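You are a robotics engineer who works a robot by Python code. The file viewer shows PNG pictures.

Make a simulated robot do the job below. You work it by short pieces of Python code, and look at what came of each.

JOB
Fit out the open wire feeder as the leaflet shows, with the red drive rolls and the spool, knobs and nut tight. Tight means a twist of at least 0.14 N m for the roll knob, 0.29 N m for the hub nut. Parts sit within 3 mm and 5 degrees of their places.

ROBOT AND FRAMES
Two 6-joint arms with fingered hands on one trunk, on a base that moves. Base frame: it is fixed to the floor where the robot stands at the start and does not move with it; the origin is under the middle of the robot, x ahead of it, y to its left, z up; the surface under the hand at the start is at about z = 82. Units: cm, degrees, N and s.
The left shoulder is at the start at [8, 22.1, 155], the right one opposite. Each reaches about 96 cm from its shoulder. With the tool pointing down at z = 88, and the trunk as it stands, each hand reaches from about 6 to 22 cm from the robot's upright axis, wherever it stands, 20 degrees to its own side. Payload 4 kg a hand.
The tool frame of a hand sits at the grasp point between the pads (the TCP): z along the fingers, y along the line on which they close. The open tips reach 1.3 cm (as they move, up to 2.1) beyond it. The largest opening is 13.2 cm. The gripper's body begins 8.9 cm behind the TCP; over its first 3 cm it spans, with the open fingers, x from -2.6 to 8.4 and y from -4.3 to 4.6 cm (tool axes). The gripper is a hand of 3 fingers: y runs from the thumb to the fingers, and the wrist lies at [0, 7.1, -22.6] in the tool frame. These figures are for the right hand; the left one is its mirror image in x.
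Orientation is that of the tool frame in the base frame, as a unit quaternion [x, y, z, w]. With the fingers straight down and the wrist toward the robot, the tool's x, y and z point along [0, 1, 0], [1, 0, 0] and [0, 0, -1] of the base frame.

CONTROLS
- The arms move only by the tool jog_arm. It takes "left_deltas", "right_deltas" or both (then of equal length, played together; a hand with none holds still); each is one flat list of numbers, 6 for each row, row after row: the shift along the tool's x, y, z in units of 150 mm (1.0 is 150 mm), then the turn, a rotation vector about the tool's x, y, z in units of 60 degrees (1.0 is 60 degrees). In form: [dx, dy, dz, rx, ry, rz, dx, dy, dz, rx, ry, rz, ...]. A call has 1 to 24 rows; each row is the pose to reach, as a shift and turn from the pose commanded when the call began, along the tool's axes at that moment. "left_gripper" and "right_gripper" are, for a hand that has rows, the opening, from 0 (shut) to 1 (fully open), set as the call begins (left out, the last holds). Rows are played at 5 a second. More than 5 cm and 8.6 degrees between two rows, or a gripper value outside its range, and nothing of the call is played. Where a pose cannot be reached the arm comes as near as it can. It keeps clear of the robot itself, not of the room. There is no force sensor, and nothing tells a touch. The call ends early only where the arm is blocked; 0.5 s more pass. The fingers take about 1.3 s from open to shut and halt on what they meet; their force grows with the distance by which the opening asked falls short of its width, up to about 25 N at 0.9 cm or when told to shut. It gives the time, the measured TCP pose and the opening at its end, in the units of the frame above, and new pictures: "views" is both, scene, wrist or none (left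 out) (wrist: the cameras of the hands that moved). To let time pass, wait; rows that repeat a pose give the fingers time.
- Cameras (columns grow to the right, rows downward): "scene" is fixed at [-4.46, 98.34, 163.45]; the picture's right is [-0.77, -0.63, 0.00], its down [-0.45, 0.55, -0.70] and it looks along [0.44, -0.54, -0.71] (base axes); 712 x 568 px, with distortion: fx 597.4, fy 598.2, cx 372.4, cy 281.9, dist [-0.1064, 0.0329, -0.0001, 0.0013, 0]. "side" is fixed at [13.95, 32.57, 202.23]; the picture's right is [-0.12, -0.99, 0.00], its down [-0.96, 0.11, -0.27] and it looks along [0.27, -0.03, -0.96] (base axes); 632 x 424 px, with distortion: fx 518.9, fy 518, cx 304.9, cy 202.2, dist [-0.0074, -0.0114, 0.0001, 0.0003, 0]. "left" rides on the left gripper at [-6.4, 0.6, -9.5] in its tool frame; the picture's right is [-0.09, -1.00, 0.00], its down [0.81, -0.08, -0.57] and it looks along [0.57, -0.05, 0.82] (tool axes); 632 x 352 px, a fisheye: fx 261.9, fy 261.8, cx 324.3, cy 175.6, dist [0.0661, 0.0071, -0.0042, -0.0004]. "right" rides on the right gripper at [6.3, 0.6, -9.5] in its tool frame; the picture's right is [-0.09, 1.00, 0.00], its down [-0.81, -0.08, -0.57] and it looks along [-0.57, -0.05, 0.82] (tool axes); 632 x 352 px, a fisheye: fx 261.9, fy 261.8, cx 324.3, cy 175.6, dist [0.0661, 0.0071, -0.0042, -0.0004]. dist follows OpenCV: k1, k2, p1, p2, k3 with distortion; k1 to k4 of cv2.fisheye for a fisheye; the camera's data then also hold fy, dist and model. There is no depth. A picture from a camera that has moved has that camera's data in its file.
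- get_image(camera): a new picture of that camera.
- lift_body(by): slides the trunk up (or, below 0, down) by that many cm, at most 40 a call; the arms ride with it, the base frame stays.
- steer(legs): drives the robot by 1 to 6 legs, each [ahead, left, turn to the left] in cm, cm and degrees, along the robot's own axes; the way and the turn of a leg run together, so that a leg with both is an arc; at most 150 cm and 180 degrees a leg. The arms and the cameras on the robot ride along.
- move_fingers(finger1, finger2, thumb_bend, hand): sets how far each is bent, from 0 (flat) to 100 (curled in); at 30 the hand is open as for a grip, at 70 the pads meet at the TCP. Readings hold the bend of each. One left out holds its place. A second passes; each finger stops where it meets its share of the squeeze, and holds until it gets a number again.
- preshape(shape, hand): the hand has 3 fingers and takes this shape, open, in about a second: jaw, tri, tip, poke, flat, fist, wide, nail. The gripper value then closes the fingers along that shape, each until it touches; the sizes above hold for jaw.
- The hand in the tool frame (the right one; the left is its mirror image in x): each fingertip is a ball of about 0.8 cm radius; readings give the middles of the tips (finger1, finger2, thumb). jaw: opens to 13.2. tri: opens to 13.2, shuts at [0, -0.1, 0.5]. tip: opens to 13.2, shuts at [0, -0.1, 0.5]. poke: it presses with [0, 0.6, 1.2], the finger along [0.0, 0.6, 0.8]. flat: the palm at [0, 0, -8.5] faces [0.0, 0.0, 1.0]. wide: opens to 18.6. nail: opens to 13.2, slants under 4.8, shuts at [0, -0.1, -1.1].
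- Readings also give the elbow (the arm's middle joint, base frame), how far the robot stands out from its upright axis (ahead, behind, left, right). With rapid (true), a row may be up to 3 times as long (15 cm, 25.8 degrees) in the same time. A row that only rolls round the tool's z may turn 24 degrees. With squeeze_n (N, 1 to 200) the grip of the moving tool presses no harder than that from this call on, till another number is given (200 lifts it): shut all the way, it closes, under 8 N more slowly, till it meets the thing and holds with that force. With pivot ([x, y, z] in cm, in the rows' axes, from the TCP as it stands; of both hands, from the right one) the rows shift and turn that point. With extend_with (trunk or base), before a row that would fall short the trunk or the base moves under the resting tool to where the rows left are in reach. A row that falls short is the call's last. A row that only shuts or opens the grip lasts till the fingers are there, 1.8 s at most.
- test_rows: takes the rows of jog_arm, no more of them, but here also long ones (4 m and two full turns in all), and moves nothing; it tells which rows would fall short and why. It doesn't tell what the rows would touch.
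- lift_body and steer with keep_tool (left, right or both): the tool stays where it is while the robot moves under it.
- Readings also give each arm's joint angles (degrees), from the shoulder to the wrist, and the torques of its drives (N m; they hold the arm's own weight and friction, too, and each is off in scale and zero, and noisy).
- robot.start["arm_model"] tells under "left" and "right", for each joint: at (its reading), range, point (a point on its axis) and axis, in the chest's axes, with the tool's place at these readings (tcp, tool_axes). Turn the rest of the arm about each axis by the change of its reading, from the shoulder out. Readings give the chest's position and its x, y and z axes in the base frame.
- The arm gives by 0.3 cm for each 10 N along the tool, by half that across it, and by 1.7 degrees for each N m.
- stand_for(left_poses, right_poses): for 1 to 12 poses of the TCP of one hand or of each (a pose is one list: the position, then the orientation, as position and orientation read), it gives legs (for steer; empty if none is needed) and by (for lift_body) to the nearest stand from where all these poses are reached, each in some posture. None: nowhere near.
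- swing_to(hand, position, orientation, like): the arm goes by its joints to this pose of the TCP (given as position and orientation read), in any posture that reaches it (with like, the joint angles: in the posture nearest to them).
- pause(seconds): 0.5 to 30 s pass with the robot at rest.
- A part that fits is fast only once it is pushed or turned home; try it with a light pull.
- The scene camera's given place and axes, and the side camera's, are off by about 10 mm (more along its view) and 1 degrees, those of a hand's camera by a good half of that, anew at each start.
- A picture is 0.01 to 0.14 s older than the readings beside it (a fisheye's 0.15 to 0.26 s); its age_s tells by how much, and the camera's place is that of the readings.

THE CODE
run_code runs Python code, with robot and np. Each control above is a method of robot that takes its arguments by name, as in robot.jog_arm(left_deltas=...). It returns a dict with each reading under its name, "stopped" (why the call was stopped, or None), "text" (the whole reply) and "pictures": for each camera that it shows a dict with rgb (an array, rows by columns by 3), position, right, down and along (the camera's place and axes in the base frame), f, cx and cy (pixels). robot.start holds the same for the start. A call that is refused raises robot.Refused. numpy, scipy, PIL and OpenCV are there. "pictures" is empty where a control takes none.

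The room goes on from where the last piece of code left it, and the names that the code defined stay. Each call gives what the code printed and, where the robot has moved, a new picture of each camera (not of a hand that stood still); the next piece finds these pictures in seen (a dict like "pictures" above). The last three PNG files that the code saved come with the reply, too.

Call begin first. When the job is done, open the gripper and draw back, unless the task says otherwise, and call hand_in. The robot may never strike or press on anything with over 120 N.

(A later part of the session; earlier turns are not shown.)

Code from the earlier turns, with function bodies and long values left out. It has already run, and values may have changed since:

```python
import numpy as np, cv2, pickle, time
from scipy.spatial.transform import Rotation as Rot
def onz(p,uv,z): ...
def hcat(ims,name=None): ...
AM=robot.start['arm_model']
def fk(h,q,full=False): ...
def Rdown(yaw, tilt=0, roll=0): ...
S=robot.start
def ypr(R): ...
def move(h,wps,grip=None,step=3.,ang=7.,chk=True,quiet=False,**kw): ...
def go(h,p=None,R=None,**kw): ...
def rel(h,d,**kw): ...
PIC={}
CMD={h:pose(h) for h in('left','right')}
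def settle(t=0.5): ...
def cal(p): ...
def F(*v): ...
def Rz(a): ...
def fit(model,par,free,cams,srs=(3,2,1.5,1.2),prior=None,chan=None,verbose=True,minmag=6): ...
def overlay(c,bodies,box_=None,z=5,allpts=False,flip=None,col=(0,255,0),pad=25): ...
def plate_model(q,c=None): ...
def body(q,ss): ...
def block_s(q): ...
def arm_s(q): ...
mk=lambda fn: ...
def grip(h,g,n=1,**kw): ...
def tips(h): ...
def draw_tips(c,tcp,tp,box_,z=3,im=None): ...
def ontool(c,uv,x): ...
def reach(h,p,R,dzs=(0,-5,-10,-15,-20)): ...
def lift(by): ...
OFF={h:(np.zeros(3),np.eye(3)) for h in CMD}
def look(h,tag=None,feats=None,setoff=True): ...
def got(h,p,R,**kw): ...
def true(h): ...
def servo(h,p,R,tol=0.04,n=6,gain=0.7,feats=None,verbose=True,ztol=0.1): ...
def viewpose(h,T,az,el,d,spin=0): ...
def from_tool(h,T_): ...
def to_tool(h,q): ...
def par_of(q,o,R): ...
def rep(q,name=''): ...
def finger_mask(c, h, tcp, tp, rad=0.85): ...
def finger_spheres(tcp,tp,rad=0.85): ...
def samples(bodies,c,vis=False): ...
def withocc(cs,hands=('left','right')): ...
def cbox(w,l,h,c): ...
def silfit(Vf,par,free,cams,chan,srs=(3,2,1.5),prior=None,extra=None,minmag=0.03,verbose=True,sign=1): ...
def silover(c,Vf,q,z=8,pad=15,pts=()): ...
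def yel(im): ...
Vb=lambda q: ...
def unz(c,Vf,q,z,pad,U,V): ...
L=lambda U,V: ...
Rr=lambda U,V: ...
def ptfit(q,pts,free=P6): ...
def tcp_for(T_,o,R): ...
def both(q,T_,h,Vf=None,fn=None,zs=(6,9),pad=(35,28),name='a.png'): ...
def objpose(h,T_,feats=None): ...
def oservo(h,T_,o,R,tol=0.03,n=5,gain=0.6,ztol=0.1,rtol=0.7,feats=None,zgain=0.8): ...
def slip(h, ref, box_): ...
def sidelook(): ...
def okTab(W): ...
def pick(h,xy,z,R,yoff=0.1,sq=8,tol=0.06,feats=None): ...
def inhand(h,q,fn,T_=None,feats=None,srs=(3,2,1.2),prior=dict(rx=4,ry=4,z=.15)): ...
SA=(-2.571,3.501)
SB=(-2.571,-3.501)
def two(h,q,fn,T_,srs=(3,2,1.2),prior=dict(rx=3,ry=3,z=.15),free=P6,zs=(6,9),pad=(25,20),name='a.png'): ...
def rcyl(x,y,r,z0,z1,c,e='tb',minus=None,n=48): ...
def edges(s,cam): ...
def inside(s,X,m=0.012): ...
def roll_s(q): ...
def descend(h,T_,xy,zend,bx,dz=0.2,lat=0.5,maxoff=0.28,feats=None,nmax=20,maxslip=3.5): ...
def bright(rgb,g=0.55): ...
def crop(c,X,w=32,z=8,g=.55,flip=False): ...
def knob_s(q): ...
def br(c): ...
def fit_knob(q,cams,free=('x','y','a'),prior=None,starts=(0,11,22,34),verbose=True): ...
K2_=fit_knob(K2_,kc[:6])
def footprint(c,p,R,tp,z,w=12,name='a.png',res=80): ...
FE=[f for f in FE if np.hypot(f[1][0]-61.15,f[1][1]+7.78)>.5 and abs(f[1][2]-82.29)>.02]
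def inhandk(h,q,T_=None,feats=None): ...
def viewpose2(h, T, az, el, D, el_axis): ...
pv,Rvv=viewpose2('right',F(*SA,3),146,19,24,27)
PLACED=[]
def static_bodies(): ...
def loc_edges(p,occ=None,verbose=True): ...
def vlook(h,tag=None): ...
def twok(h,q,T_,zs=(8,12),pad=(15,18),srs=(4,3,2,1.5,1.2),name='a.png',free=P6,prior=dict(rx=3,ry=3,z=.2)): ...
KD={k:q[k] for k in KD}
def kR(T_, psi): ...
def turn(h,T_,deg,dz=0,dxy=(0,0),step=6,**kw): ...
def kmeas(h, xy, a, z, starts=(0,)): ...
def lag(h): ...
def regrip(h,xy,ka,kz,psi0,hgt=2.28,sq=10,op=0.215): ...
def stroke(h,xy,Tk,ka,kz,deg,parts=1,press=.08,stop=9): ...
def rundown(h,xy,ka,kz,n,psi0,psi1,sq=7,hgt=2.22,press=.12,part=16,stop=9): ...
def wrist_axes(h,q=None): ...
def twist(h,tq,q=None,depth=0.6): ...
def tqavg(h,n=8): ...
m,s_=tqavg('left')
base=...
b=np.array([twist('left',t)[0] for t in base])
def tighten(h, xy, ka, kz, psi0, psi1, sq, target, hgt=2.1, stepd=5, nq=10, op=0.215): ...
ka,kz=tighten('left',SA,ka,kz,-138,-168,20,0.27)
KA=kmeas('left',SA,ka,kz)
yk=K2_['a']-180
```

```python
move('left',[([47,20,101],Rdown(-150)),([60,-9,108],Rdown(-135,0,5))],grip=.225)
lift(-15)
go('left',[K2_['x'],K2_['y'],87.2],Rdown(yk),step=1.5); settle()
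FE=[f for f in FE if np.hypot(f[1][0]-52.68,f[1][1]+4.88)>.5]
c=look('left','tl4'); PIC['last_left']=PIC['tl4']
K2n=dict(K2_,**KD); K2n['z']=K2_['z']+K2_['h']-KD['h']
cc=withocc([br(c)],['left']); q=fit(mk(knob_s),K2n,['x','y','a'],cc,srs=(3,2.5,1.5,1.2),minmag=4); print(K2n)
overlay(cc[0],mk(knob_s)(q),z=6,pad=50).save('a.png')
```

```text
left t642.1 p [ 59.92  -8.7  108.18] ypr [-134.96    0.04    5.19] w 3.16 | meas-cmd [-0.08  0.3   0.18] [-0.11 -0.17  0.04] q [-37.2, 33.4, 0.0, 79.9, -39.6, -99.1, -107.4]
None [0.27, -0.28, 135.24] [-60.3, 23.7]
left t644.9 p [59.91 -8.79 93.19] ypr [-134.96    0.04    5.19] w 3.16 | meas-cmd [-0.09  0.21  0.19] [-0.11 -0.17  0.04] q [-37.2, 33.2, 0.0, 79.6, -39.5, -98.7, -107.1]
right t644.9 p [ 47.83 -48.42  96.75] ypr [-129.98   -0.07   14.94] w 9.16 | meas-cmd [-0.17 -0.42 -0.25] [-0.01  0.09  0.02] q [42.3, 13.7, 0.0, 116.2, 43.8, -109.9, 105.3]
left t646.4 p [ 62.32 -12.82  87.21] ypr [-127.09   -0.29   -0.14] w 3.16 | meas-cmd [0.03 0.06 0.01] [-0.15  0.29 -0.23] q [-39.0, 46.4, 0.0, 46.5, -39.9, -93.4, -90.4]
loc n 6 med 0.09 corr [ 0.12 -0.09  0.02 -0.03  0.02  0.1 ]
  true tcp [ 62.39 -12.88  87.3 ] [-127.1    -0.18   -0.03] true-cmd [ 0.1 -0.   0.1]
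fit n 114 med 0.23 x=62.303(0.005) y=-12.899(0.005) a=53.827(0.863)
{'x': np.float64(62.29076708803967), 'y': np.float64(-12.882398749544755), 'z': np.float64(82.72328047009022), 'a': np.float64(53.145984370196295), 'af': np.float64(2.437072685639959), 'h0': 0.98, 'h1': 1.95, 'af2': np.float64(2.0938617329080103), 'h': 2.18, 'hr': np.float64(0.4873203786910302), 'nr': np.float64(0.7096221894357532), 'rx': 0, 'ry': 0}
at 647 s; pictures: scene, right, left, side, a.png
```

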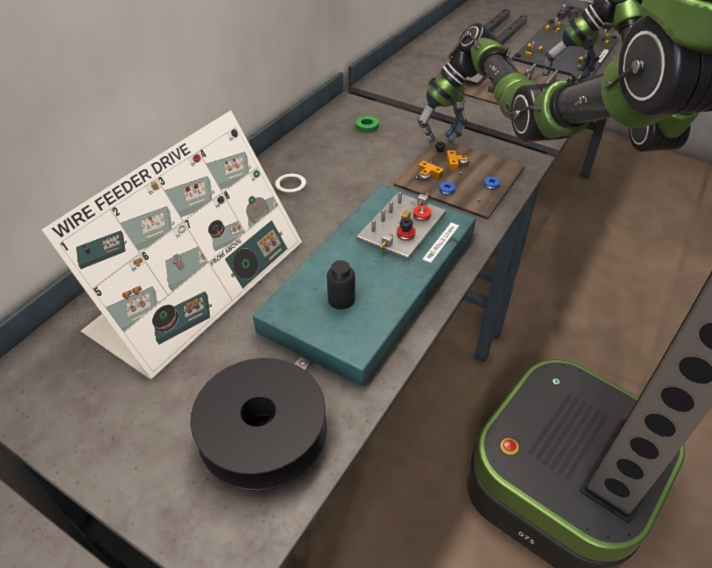

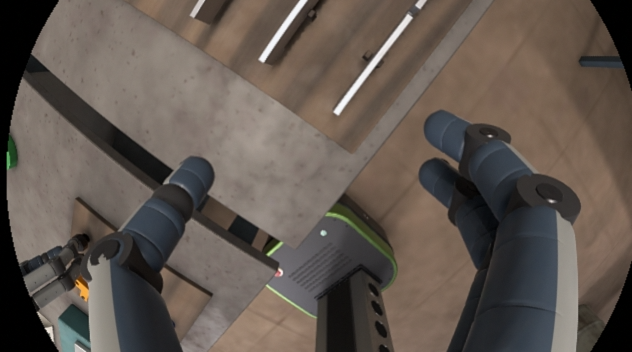

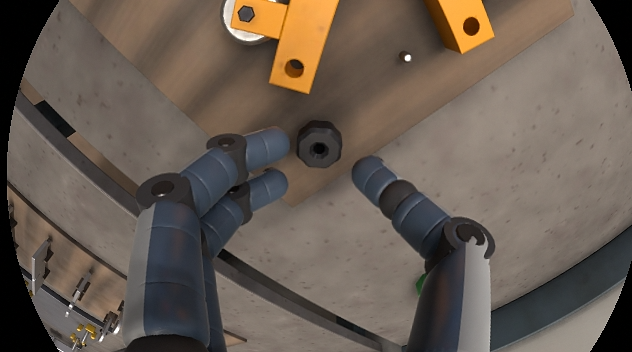

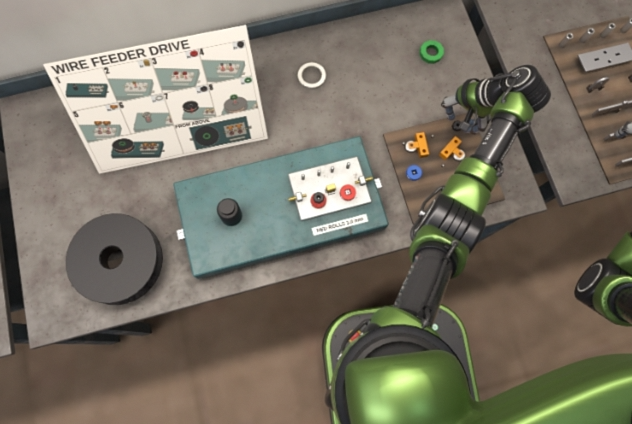

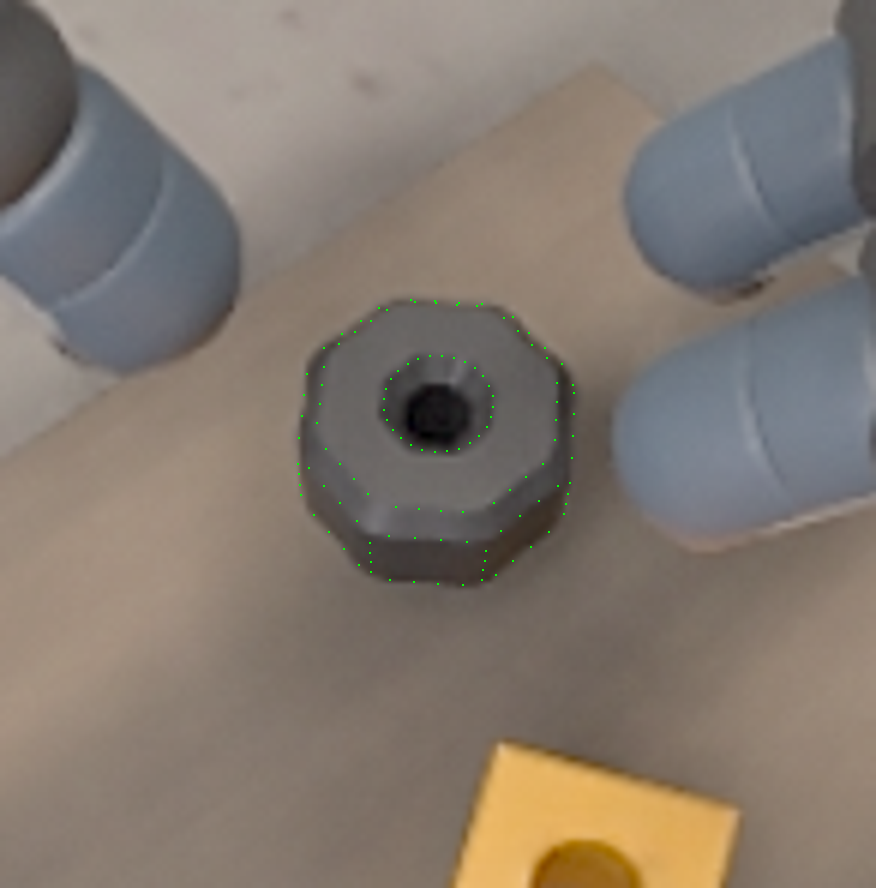

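```python
def localfeats(tag,z,n=30,rmax=22,excl=()):
    c=cal(tag); g=cv2.cvtColor(np.asarray(c['rgb']),cv2.COLOR_RGB2GRAY); yy,xx=np.mgrid[:352,:632]; W=onz(c,np.c_[xx.ravel(),yy.ravel()],z)
    im=np.asarray(c['rgb']).astype(int); sat=(im.max(2)-im.min(2))
    m=((np.linalg.norm(W-c['position'],axis=1)<rmax)&(W[:,2]<c['position'][2])).reshape(352,632)&(g>60)&(sat<26)
    m=cv2.erode(m.astype(np.uint8),np.ones((25,25),np.uint8))
    pts=cv2.goodFeaturesToTrack(cv2.GaussianBlur(g,(0,0),1),n,0.01,14,mask=m,blockSize=7)
    return [] if pts is None else [(tag,onz(c,p[0],z)[0]) for p in pts]
fl=[('tl4',X) for t,X in FE if X[1]<7 and X[2]<85]+[f for f in localfeats('tl4',81.95) if f[1][0]>66]; print(len(fl))
pick('left',(q['x'],q['y']),84.92,Rdown(yk),yoff=.16,sq=7,feats=fl)
q,TK,cc=inhandk('left',q,feats=fl)
rel('left',[0,0,3],step=.6); settle(); tips('left')
q,TK,cc=inhandk('left',q,TK,feats=fl)
overlay(cc[0],mk(knob_s)(q),z=8,pad=25).save('b.png')
lift(15)
move('left',[([50,8,99],Rdown(-128)),(F(*SB,7.8),Rdown(-128))],step=2.5,ang=7)
settle(); look('left'); got('left',F(*SB,5.8),Rdown(-128),step=1)
pv,Rvv=viewpose2('right',F(*SB,3),150,22,24,27); reach('right',pv,Rvv,(0,))
move('right',[([56,-24,104],Rdown(-118,0,0)),(pv+[1,-8,5],Rvv),(pv,Rvv)],grip=0.7); settle()
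q,TK2,cc=twok('left',q,TK)
```

```text
44
  os 0 err(F) [ 0.17 -0.08 -0.2 ] [-0.18  0.34 -0.25]
  os 1 err(F) [-0.02 -0.04 -0.09] [-0.21  0.29 -0.24]
  os 0 err(F) [-0.02 -0.04 -0.39] [-0.2   0.28 -0.23]
  os 1 err(F) [-0.12 -0.13 -0.08] [-0.2   0.29 -0.23]
  os 2 err(F) [0.   0.03 0.03] [-0.22  0.25 -0.19]
left jaw w 1.87 bend [65.0, 65.0, 64.0] tips [[-1.19, 1.74, 0.55], [1.19, 1.66, 0.51], [0.02, -1.82, 0.32]]
loc n 24 med 0.28 corr [ 0.07 -0.11  0.13 -0.   -0.09  0.18]
  true tcp [ 62.41 -12.79  84.89] [-126.6     0.35    0.04] true-cmd [0.02 0.14 0.11]
fit n 111 med 0.25 x=62.161(0.038) y=-12.775(0.031) z=82.904(0.045) rx=1.375(0.507) ry=0.118(0.676) a=56.764(0.814)
  in tool [-0.21  0.15  1.99] axis [ 0.03 -0.01 -1.  ]
left t655.9 p [ 62.13 -12.6   88.02] ypr [-126.62    0.25    0.04] w 1.91 | meas-cmd [-0.25  0.33  0.24] [ 0.05 -0.05 -0.01] q [-39.1, 45.7, 0.0, 48.9, -40.5, -94.9, -91.0]
left jaw w 1.91 bend [65.0, 65.0, 64.0] tips [[-1.19, 1.74, 0.55], [1.19, 1.66, 0.51], [0.02, -1.82, 0.32]]
loc n 23 med 0.16 corr [ 0.03 -0.08  0.07 -0.03  0.01  0.09]
  true tcp [ 62.23 -12.62  88.02] [-126.63    0.35    0.03] true-cmd [-0.15  0.31  0.23]
fit n 113 med 0.23 x=62.034(0.035) y=-12.608(0.025) z=86.011(0.037) rx=0.952(0.500) ry=-1.149(0.659) a=55.852(0.746)
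  in tool [-0.17  0.12  2.01] axis [ 0.02  0.01 -1.  ]
None [0.45, -0.35, 150.03] [-75.3, 8.7]
left t659.2 p [ 62.1  -12.77 102.93] ypr [-126.62    0.25    0.04] w 1.91 | meas-cmd [-0.28  0.16  0.15] [ 0.05 -0.05 -0.01] q [-39.1, 45.6, 0.0, 49.4, -40.5, -95.3, -91.3]
right t659.2 p [ 47.75 -48.26 111.86] ypr [-129.98   -0.07   14.94] w 9.16 | meas-cmd [-0.25 -0.26 -0.14] [-0.01  0.09  0.02] q [42.2, 13.9, 0.0, 116.6, 43.9, -110.3, 105.7]
left t662.7 p [46.51 17.7  96.19] ypr [-128.17    0.18   -0.18] w 1.91 | meas-cmd [-0.26  0.49  0.3 ] [ 0.25  0.03 -0.17] q [-16.3, -3.4, 0.0, 110.7, -36.9, -89.9, -117.6]
loc n 30 med 0.12 corr [ 0.07 -0.02 -0.09 -0.05 -0.07  0.04]
  true tcp [46.51 17.69 96.24] [-128.21    0.26   -0.14] true-cmd [-0.26  0.49  0.35]
left t664.3 p [46.96 17.17 93.98] ypr [-127.7    -0.36    0.  ] w 1.91 | meas-cmd [-0.06  0.45  0.44] [0.   0.17 0.09] q [-16.7, -3.2, 0.0, 106.7, -36.6, -87.4, -114.5]
right [57.6 11.6 94.7] -120.0 0:[-22, 39, 42, 47, -68, 139]
right t670.1 p [57.32 11.33 94.47] ypr [-119.95   -0.18  -28.  ] w 9.16 | meas-cmd [-0.31 -0.3  -0.22] [-0.16  0.09  0.05] q [-21.9, 36.5, 0.0, 47.3, 46.4, -69.1, 140.6]
loc n 26 med 0.14 corr [-0.04 -0.02  0.03 -0.01  0.01 -0.03]
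  true tcp [46.84 17.25 93.93] [-127.7    -0.44    0.3 ] true-cmd [-0.18  0.53  0.4 ]
fit n 487 med 0.24 d0=-0.032(0.025) d1=0.064(0.019) d2=-0.159(0.027) d3=-0.099(0.071) d4=0.717(0.073) d5=-0.208(0.061)
before in F: pos [-2.7  -3.45  3.84] rx,ry,yaw [ 0.72 -0.35 46.24]
fit n 213 med 0.19 x=46.701(0.015) y=17.260(0.014) z=91.815(0.006) rx=1.828(0.383) ry=-0.622(0.390) a=55.299(0.713)
after  in F: pos [-2.63 -3.44  3.73] rx,ry,yaw [ 1.83 -0.62 46.76]
  in tool [-0.12  0.06  2.12] axis [ 0.04  0.02 -1.  ]
at 671 s; pictures: scene, right, left, side, b.png, a.png
```

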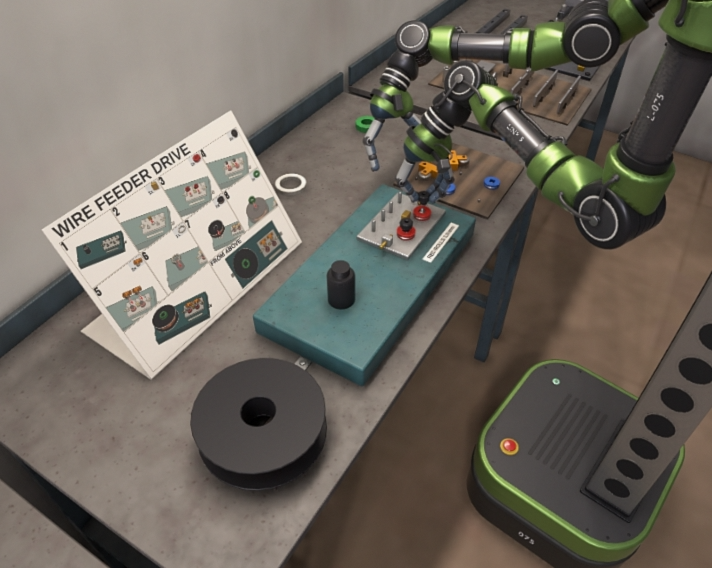

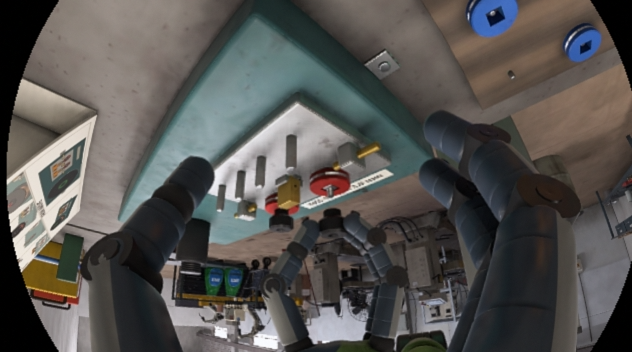

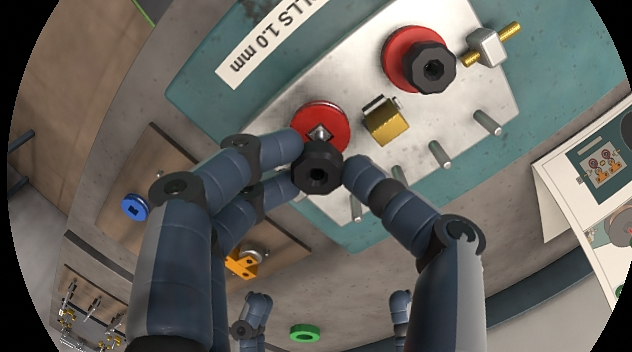

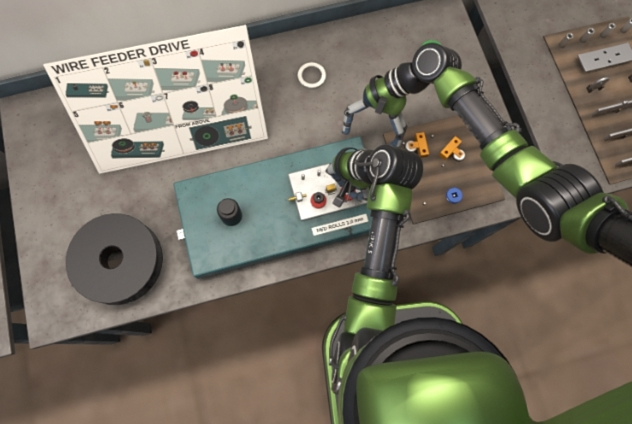

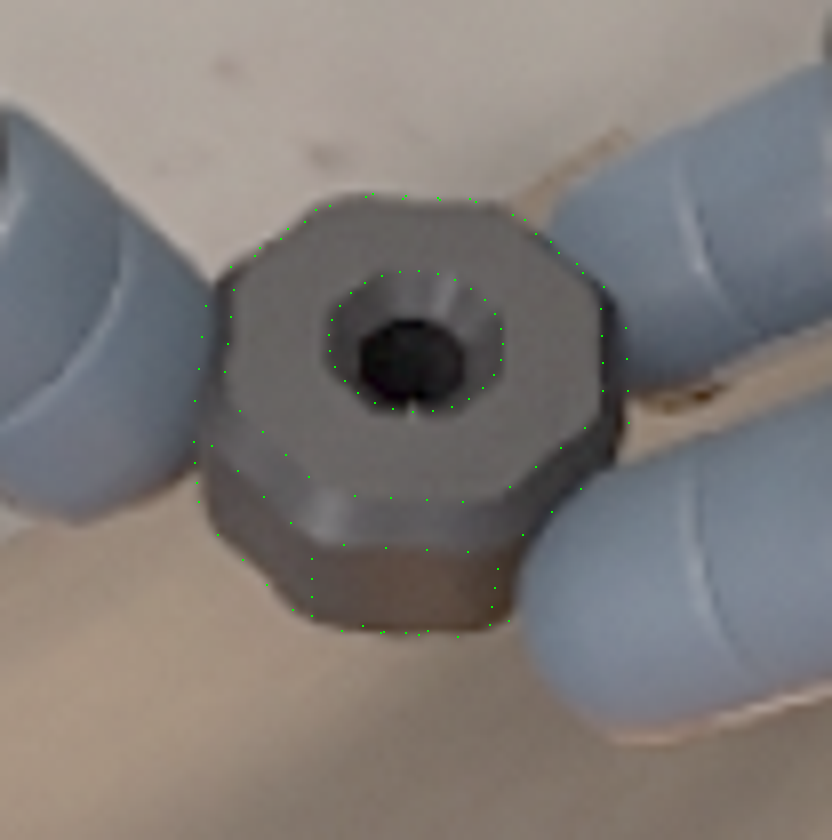

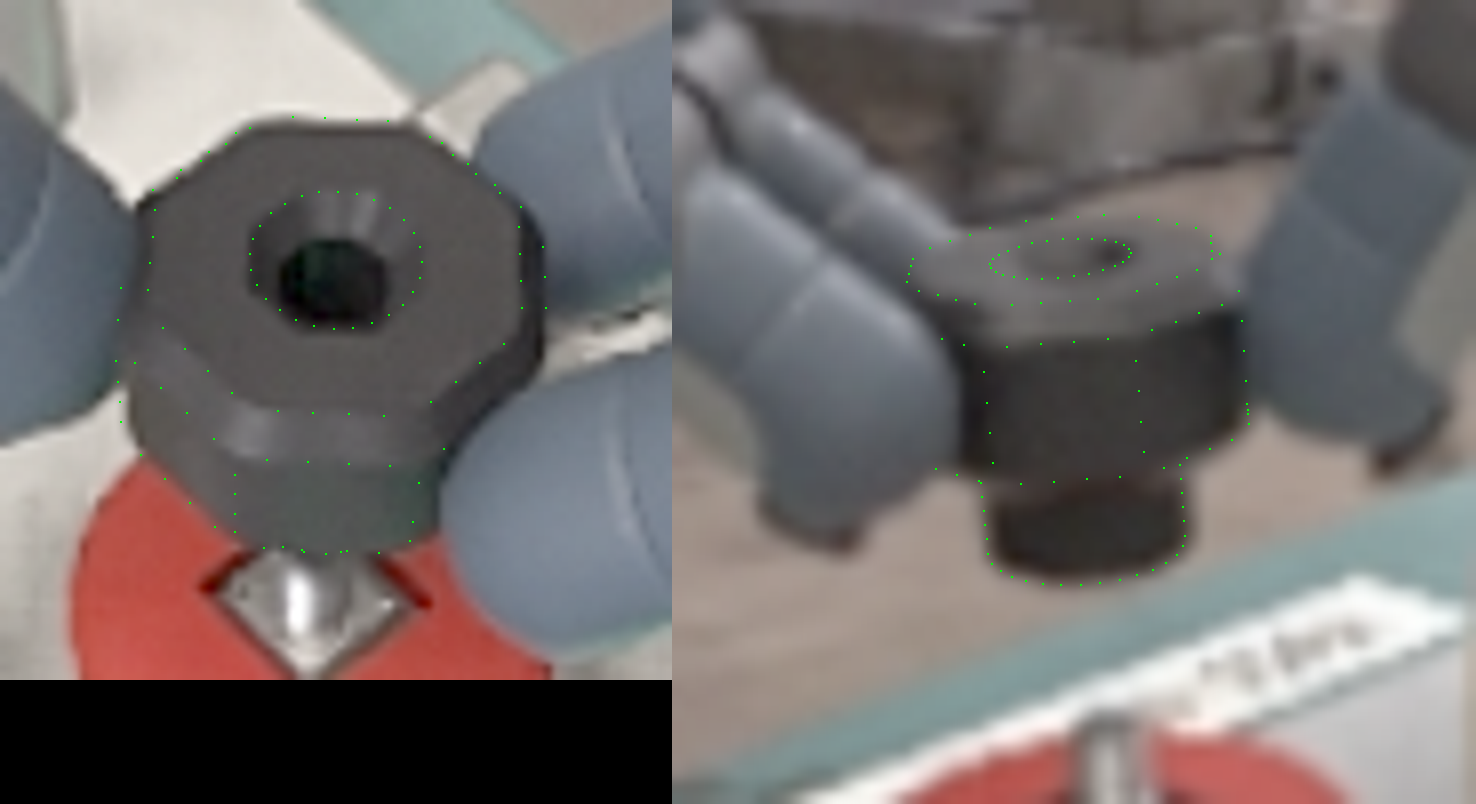

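```python
TK=(np.array([-0.08,0.07,2.14]),TK2[1]); VIEW={k:v for k,v in cal('last_right').items() if k not in('occ','fit')}
oservo('left',TK,F(*SB,2.9),kR(TK,-132),tol=.1,n=2,gain=.8,ztol=.2)
oservo('left',TK,F(*SB,2.55),kR(TK,-132),tol=.05,n=4,ztol=.1)
bk=(303,164,331,188)
descend('left',TK,SB,1.7,bk,dz=.13,maxoff=.17,maxslip=99)
q,TK2,cc=twok('left',q,TK,srs=(2,1.5,1.2),pad=(15,25))
```

```text
os 0 err(F) [ 0.03 -0.03 -0.8 ] [-1.74 -0.85 -4.31]
  os 1 err(F) [ 0.03  0.12 -0.1 ] [-0.6  -0.31 -0.9 ]
  os 2 err(F) [-0.05 -0.   -0.01] [ 0.12  0.03 -0.09]
  os 0 err(F) [-0.05 -0.   -0.36] [ 0.12  0.04 -0.09]
  os 1 err(F) [-0.08  0.   -0.09] [ 0.11 -0.07 -0.11]
  os 2 err(F) [-0.09  0.02 -0.01] [ 0.12  0.01 -0.12]
  os 3 err(F) [ 0.02  0.   -0.04] [ 0.09 -0.01 -0.11]
 z [-0.05  0.08  2.4 ] give -0.05 slip (0.0, 0.0, 0.99) tq 6.66 7.73
 z [-0.06 -0.07  2.22] give -0.11 slip (2.25, 0.75, 0.97) tq 6.13 8.22
 z [-0.08  0.01  2.05] give -0.14 slip (1.75, -0.25, 0.96) tq 6.48 7.55
 z [-0.03 -0.04  1.91] give -0.15 slip (1.25, 0.75, 0.94) tq 6.45 8.34
 z [-0.04 -0.05  1.88] give -0.05 slip (1.5, 0.75, 0.97) tq 5.25 7.31
 z [-0.01 -0.02  1.85] give 0.04 slip (0.75, 1.25, 0.97) tq 4.26 6.18
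 z [ 0.02 -0.03  1.81] give 0.13 slip (0.5, 1.25, 0.97) tq 4.73 5.72
 z [ 0.04 -0.04  1.75] give 0.20 slip (0.25, 2.0, 0.93) tq 3.87 5.43
contact
loc n 23 med 0.14 corr [ 0.01 -0.12  0.02 -0.03  0.01 -0.03]
  true tcp [46.88 17.26 91.98] [-131.95   -0.92    2.28] true-cmd [-0.14  0.32  0.58]
fit n 434 med 0.26 d0=-0.098(0.024) d1=0.096(0.019) d2=-0.180(0.021) d3=0.002(0.051) d4=0.545(0.085) d5=-0.330(0.064)
before in F: pos [-2.53 -3.54  1.75] rx,ry,yaw [-0.12 -0.04 42.54]
fit n 198 med 0.24 x=46.801(0.015) y=17.221(0.015) z=90.005(0.007) rx=-0.558(0.378) ry=-0.354(0.416) a=51.564(0.904)
after  in F: pos [-2.54 -3.49  1.92] rx,ry,yaw [-0.56 -0.35 43.02]
  in tool [-0.11  0.05  1.97] axis [ 0.03  0.02 -1.  ]
at 686 s; pictures: scene, left, side, a.png
```

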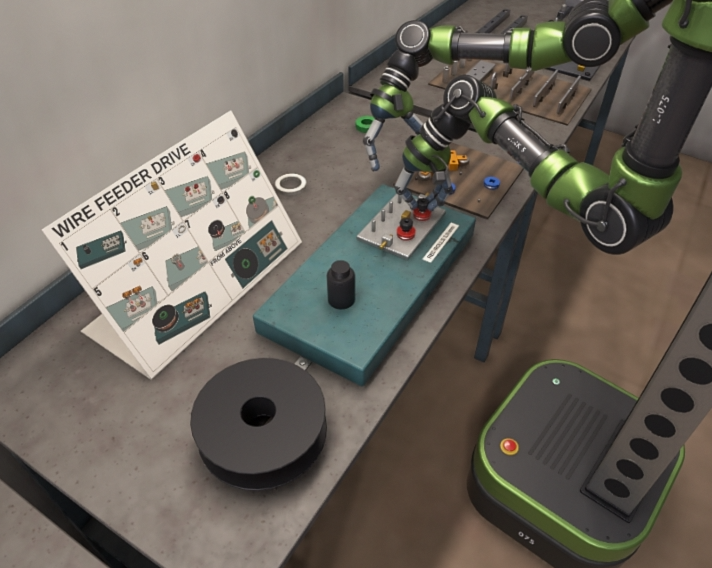

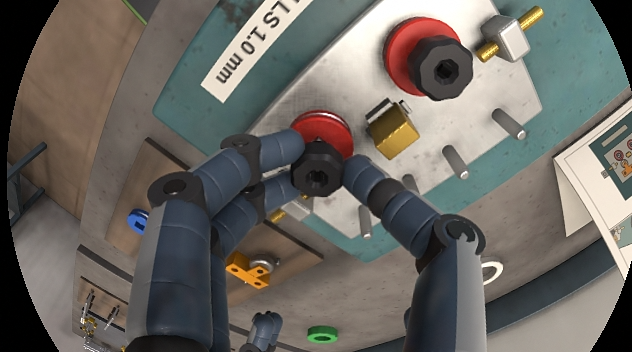

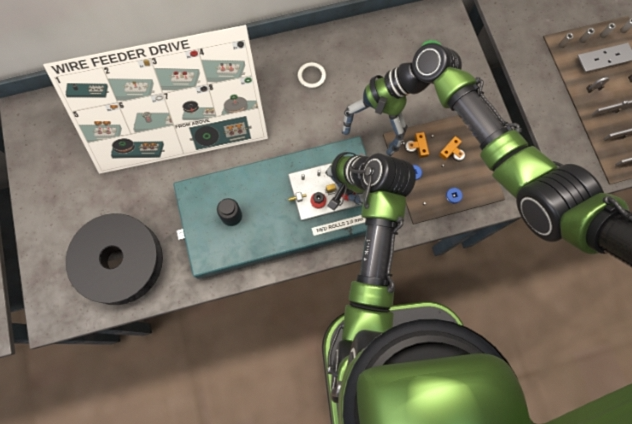

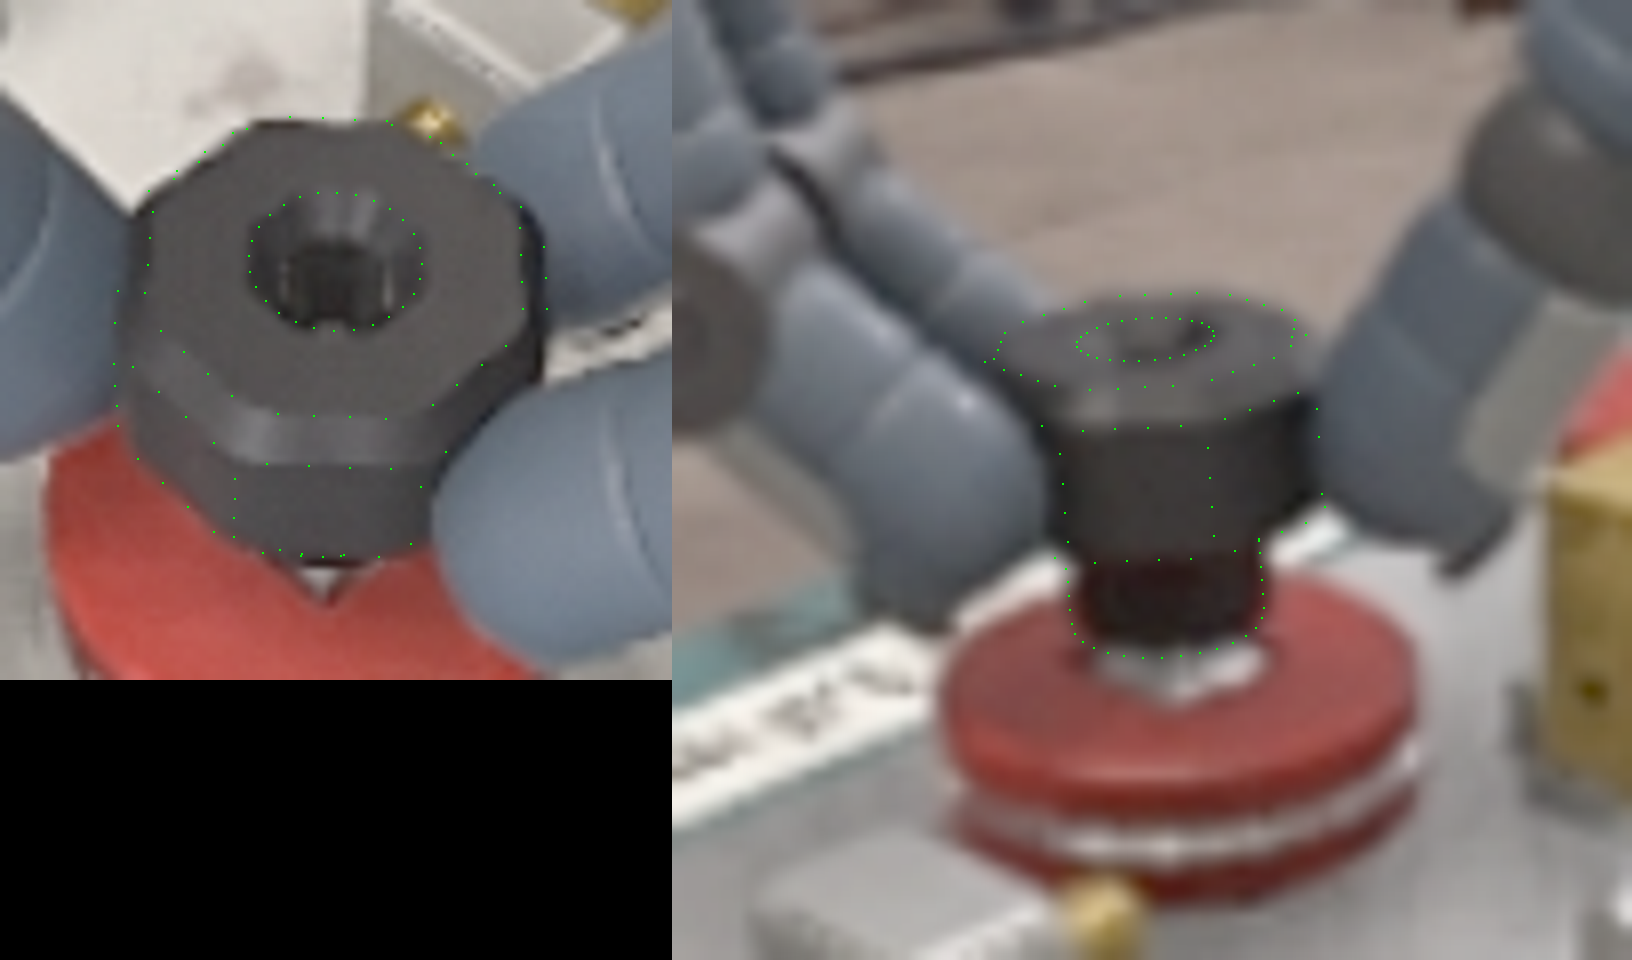

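```python
ZOFF=0.27
def regrip(h,xy,ka,kz,psi0,hgt=2.28,sq=10,op=0.215):
    psi=psi0+((ka-psi0+22.5)%45-22.5); psi=np.clip(psi,psi0-10,psi0+8)
    Tk=(np.array([0,0.17,hgt]),Rdown(psi).T@Rz(ka))
    if S[h+'_gripper_width']<2.3:
        rel(h,[0,0,.12],quiet=True,chk=False); grip(h,op,n=1)
    p,R=tcp_for(Tk,F(*xy,kz),Rz(ka)); p=p-[OFF[h][0][0],OFF[h][0][1],ZOFF]
    move(h,[(CMD[h][0]+[0,0,.5],CMD[h][1]),(p+[0,0,.3],R),(p,R)],quiet=True,ang=8.4); settle()
    for i in range(3):
        a,b,c=objpose(h,Tk); e=F(*xy,kz)-a
        if np.hypot(e[0],e[1])<.07 and abs(e[2])<.1: break
        go(h,CMD[h][0]+.7*e,quiet=True,chk=False); settle()
    grip(h,0.0,n=2,squeeze_n=sq)
    return Tk,psi
ka,kz=q['a'],1.92
ka,kz,k,cams,res=stroke('left',SB,TK2,ka,kz,44,parts=2,press=-.15)
ka,kz,Tk=rundown('left',SB,ka,kz,9,-131,-176,part=30,press=.15,stop=12)
```

```text
psi -153.8 lag 0.17 knob a 31.7 (d 19.8 of 22.0) behind 2.2 z 1.92 w 1.86 off [-0.1   0.33  0.46] tq [-0.16, 0.25, -0.29]
psi -175.9 lag 0.09 knob a 11.8 (d 20.0 of 22.0) behind 4.2 z 1.93 w 1.85 off [-0.08  0.31  0.42] tq [-0.05, 0.28, -0.31]
psi -149.6 lag 0.04 knob a -12.0 (d 23.8 of 26.4) behind 2.6 z 1.93 w 1.93 off [-0.21  0.38  0.25] tq [-0.3, 0.37, -0.26]
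psi -176.1 lag -0.12 knob a -35.0 (d 23.0 of 26.4) behind 6.0 z 1.94 w 1.92 off [-0.21  0.37  0.27] tq [0.42, 0.6, -0.16]
psi -150.6 lag -0.09 knob a -61.2 (d 26.2 of 25.5) behind -0.7 z 1.92 w 1.76 off [-0.18  0.32  0.27] tq [-0.86, 0.19, -0.59]
psi -175.7 lag 0.33 knob a -86.7 (d 25.5 of 25.5) behind -0.7 z 1.92 w 1.76 off [-0.19  0.3   0.32] tq [-0.42, 0.77, -0.37]
psi -153.8 lag -0.01 knob a -106.4 (d 19.7 of 22.2) behind 2.4 z 1.90 w 1.90 off [-0.19  0.35  0.32] tq [-0.35, 0.57, -0.27]
psi -176.0 lag 0.04 knob a -129.3 (d 22.9 of 22.2) behind 1.7 z 1.89 w 1.90 off [-0.17  0.37  0.28] tq [-0.11, 0.47, -0.35]
psi -152.5 lag 0.18 knob a -148.9 (d 19.7 of 23.4) behind 3.7 z 1.90 w 1.74 off [-0.15  0.31  0.27] tq [-0.97, 0.01, -0.68]
psi -175.8 lag 0.19 knob a -171.7 (d 22.8 of 23.4) behind 4.3 z 1.91 w 1.72 off [-0.18  0.3   0.28] tq [-0.52, 0.02, -0.58]
psi -151.4 lag 0.02 knob a -191.5 (d 19.7 of 24.6) behind 4.9 z 1.87 w 1.78 off [-0.17  0.37  0.24] tq [-0.23, 0.71, -0.25]
psi -176.0 lag 0.02 knob a -212.9 (d 21.4 of 24.6) behind 8.1 z 1.88 w 1.68 off [-0.14  0.37  0.3 ] tq [-0.32, 0.73, -0.34]
psi -149.6 lag -0.13 knob a -239.9 (d 27.0 of 26.5) behind -0.5 z 1.86 w 1.86 off [-0.18  0.33  0.23] tq [-0.25, 0.29, -0.33]
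psi -175.8 lag 0.20 knob a -266.1 (d 26.2 of 26.5) behind -0.3 z 1.86 w 1.89 off [-0.18  0.35  0.24] tq [-0.21, 0.48, -0.35]
psi -153.8 lag -0.21 knob a -287.1 (d 20.9 of 22.4) behind 1.5 z 1.85 w 1.67 off [-0.19  0.34  0.29] tq [0.33, 1.03, 0.0]
psi -175.9 lag 0.09 knob a -309.3 (d 22.3 of 22.4) behind 1.7 z 1.86 w 1.61 off [-0.23  0.33  0.3 ] tq [0.29, 0.27, -0.13]
psi -152.8 lag -0.12 knob a -329.4 (d 20.1 of 23.3) behind 3.2 z 1.85 w 1.87 off [-0.19  0.45  0.26] tq [-0.36, 0.38, -0.26]
psi -176.2 lag -0.18 knob a -351.2 (d 21.7 of 23.3) behind 4.8 z 1.85 w 1.88 off [-0.17  0.44  0.25] tq [0.3, 0.11, -0.22]
psi -151.2 lag -0.11 knob a -375.7 (d 24.6 of 24.9) behind 0.3 z 1.85 w 2.03 off [-0.17  0.38  0.27] tq [-0.09, -0.02, -0.37]
psi -176.0 lag -0.01 knob a -397.3 (d 21.6 of 24.9) behind 3.7 z 1.84 w 2.03 off [-0.13  0.35  0.3 ] tq [0.11, 0.31, -0.17]
at 789 s; pictures: scene, left, side, a.png
```

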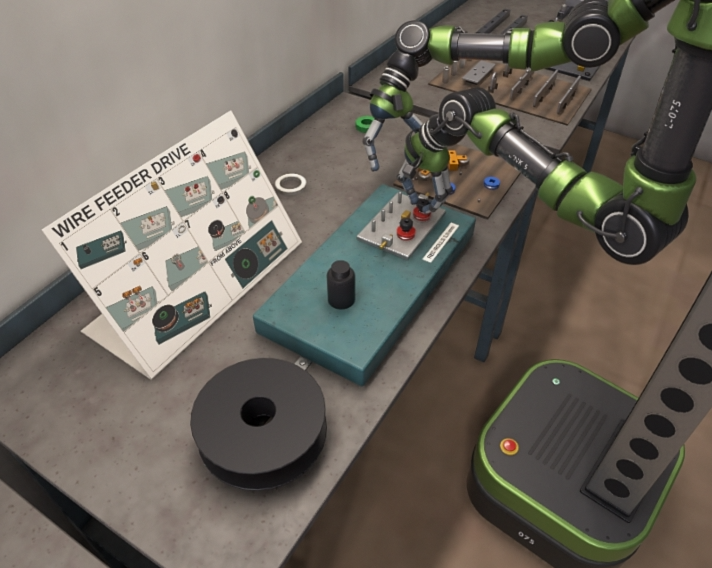

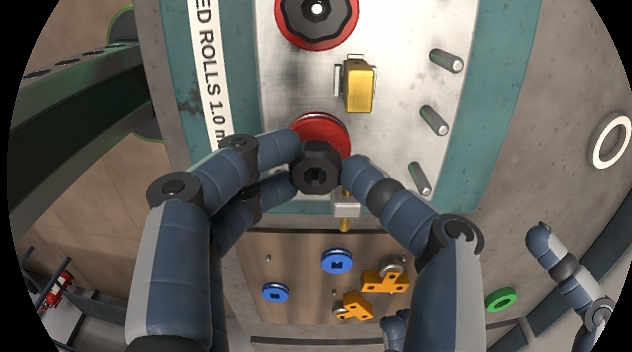

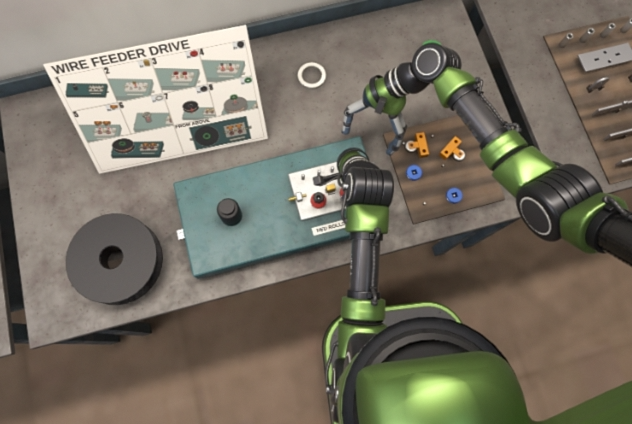

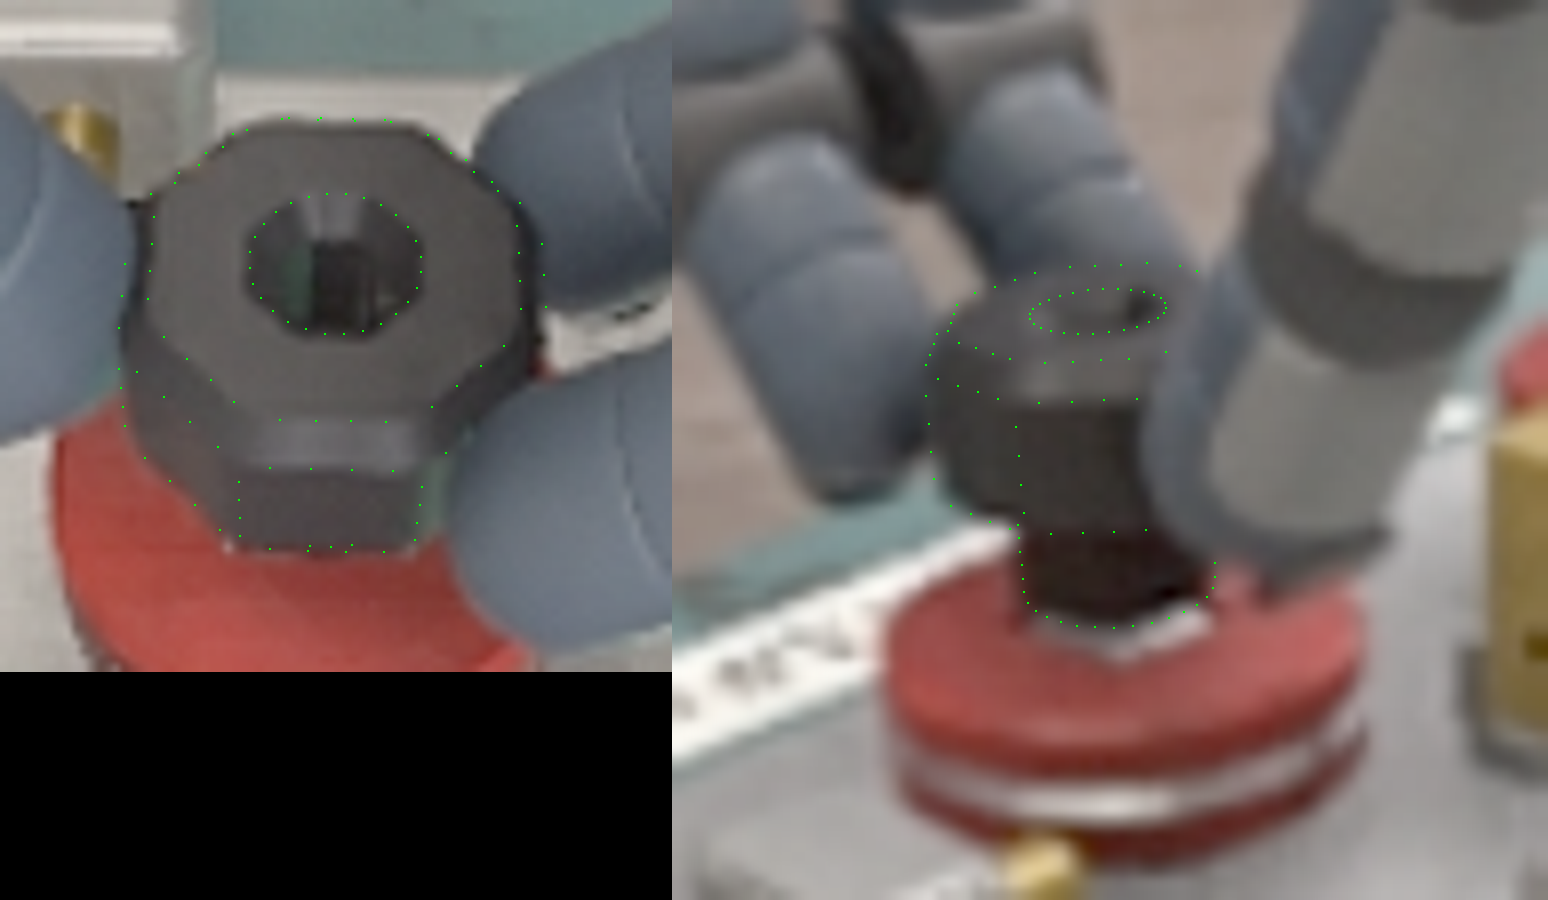

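```python
import io,contextlib
def quietly(fn,*a,keep=3,every=3,**k):
    b=io.StringIO()
    try:
        with contextlib.redirect_stdout(b): r=fn(*a,**k)
    finally:
        L=b.getvalue().splitlines(); print('\n'.join([l[:75] for l in L[:-keep][every-1::every]]+L[-keep:]))
    return r
ka,kz,Tk=quietly(rundown,'left',SB,ka,kz,10,-131,-176,part=28,press=.15,stop=12,every=2)
```

```text
psi -176.1 lag -0.08 knob a -447.2 (d 24.0 of 24.3) behind -1.2 z 1.83 w 1.
psi -175.9 lag 0.07 knob a -488.4 (d 20.7 of 21.9) behind 2.6 z 1.81 w 1.75
psi -176.0 lag -0.02 knob a -531.6 (d 21.3 of 23.8) behind 4.4 z 1.80 w 1.6
psi -176.0 lag -0.02 knob a -576.5 (d 22.7 of 24.7) behind 4.5 z 1.78 w 1.7
psi -176.1 lag -0.06 knob a -623.9 (d 23.0 of 24.7) behind 2.1 z 1.76 w 2.0
psi -175.9 lag 0.10 knob a -669.7 (d 22.9 of 23.6) behind 1.3 z 1.77 w 1.92
psi -175.9 lag 0.07 knob a -712.6 (d 22.0 of 23.2) behind 3.4 z 1.74 w 1.83
psi -175.9 lag 0.06 knob a -755.7 (d 21.9 of 24.2) behind 5.3 z 1.72 w 1.81
psi -175.9 lag 0.12 knob a -804.1 (d 23.6 of 25.1) behind 1.9 z 1.72 w 1.81 off [-0.17  0.21  0.29] tq [-0.28, 0.55, -0.31]
psi -152.6 lag -0.01 knob a -826.5 (d 22.4 of 23.4) behind 1.0 z 1.70 w 1.69 off [-0.17  0.25  0.28] tq [-0.32, 0.46, -0.2]
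psi -175.9 lag 0.14 knob a -849.3 (d 22.8 of 23.4) behind 1.7 z 1.71 w 1.69 off [-0.19  0.28  0.32] tq [-0.63, 0.23, -0.54]
at 898 s; pictures: scene, left, side, a.png
```

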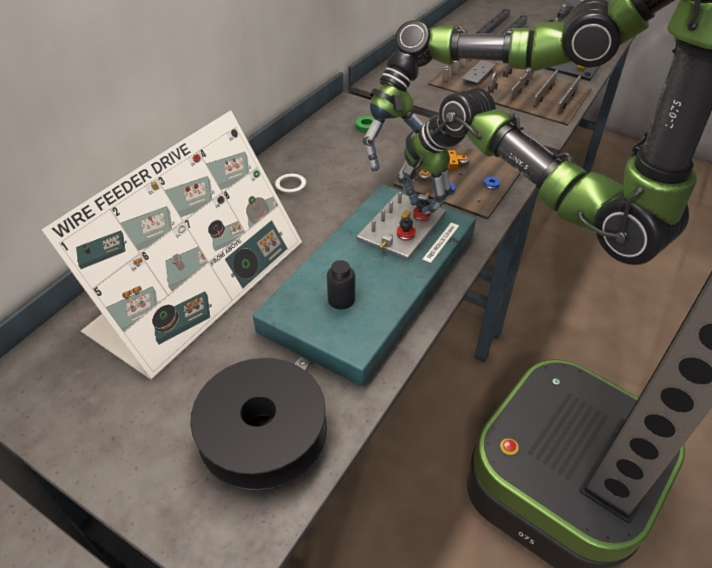

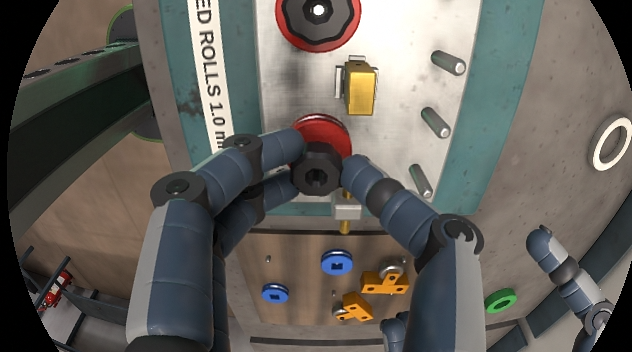

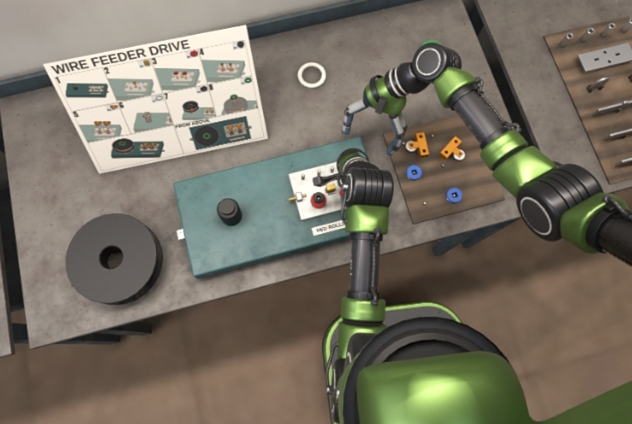

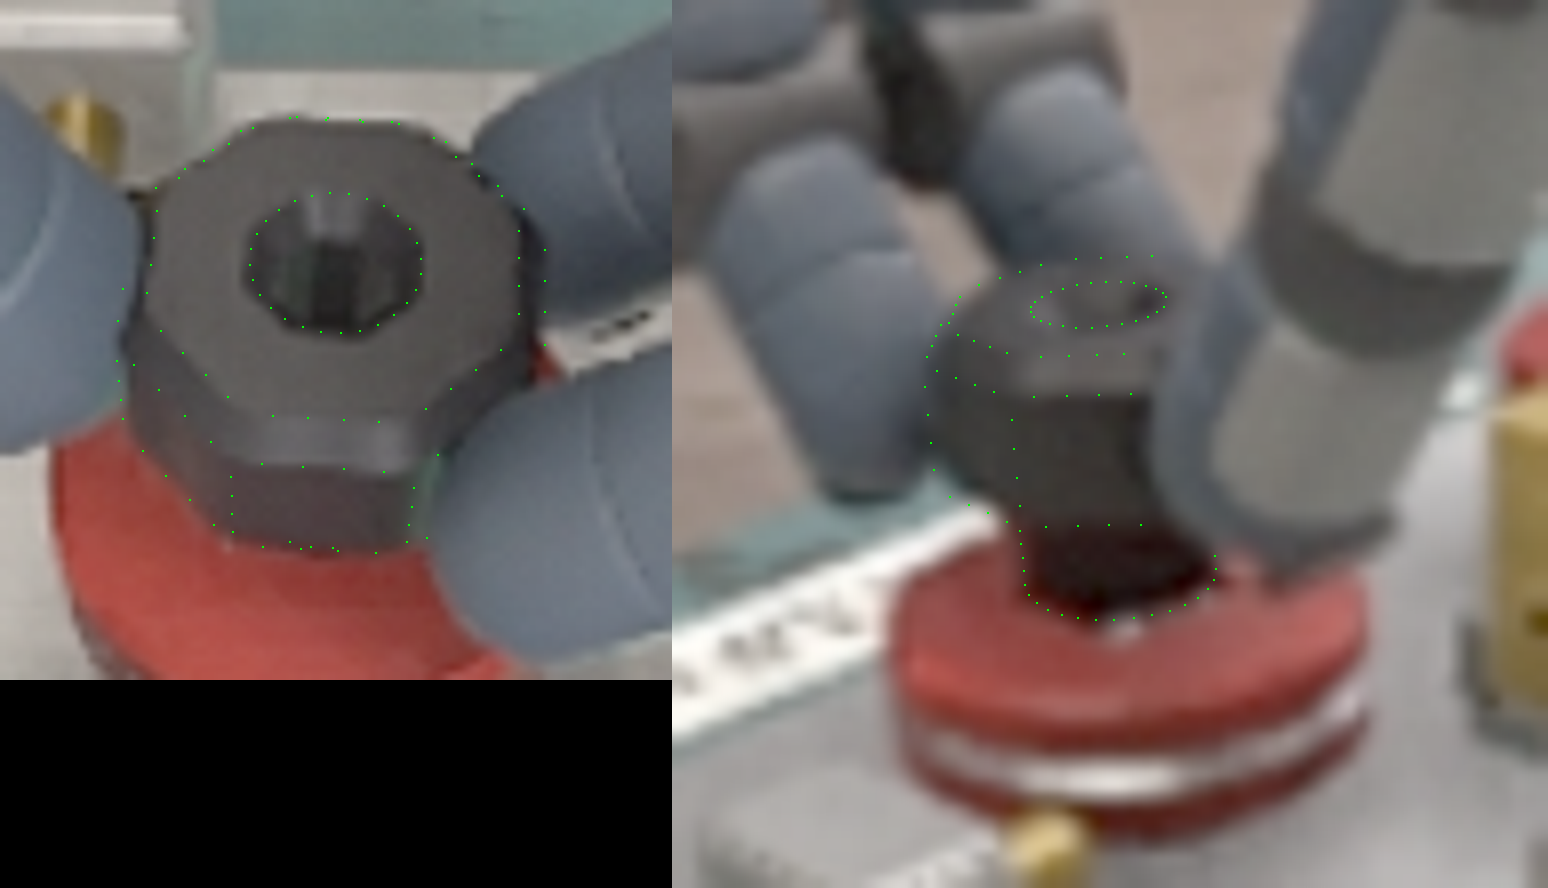

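```python
ka,kz,Tk=quietly(rundown,'left',SB,ka,kz,9,-131,-176,part=18,press=.12,stop=10,every=3,keep=4)
```

```text
psi -175.9 lag 0.14 knob a -892.4 (d 14.8 of 15.6) behind 3.6 z 1.70 w 1.87
psi -175.9 lag 0.07 knob a -934.1 (d 13.3 of 16.2) behind 6.9 z 1.69 w 1.92
psi -176.1 lag -0.10 knob a -984.4 (d 17.8 of 17.3) behind 1.6 z 1.67 w 2.0
psi -144.9 lag 0.07 knob a -999.2 (d 14.8 of 15.5) behind 0.8 z 1.66 w 1.71 off [-0.14  0.2   0.25] tq [-0.92, 0.1, -0.59]
psi -160.2 lag 0.25 knob a -1008.6 (d 9.5 of 15.5) behind 6.8 z 1.66 w 1.70 off [-0.14  0.22  0.25] tq [-1.16, 0.42, -0.79]
psi -175.5 lag 0.54 knob a -1018.4 (d 9.7 of 15.5) behind 12.6 z 1.68 w 1.70 off [-0.16  0.28  0.26] tq [-1.44, 0.29, -1.03]
resists
at 948 s; pictures: scene, side, a.png
```

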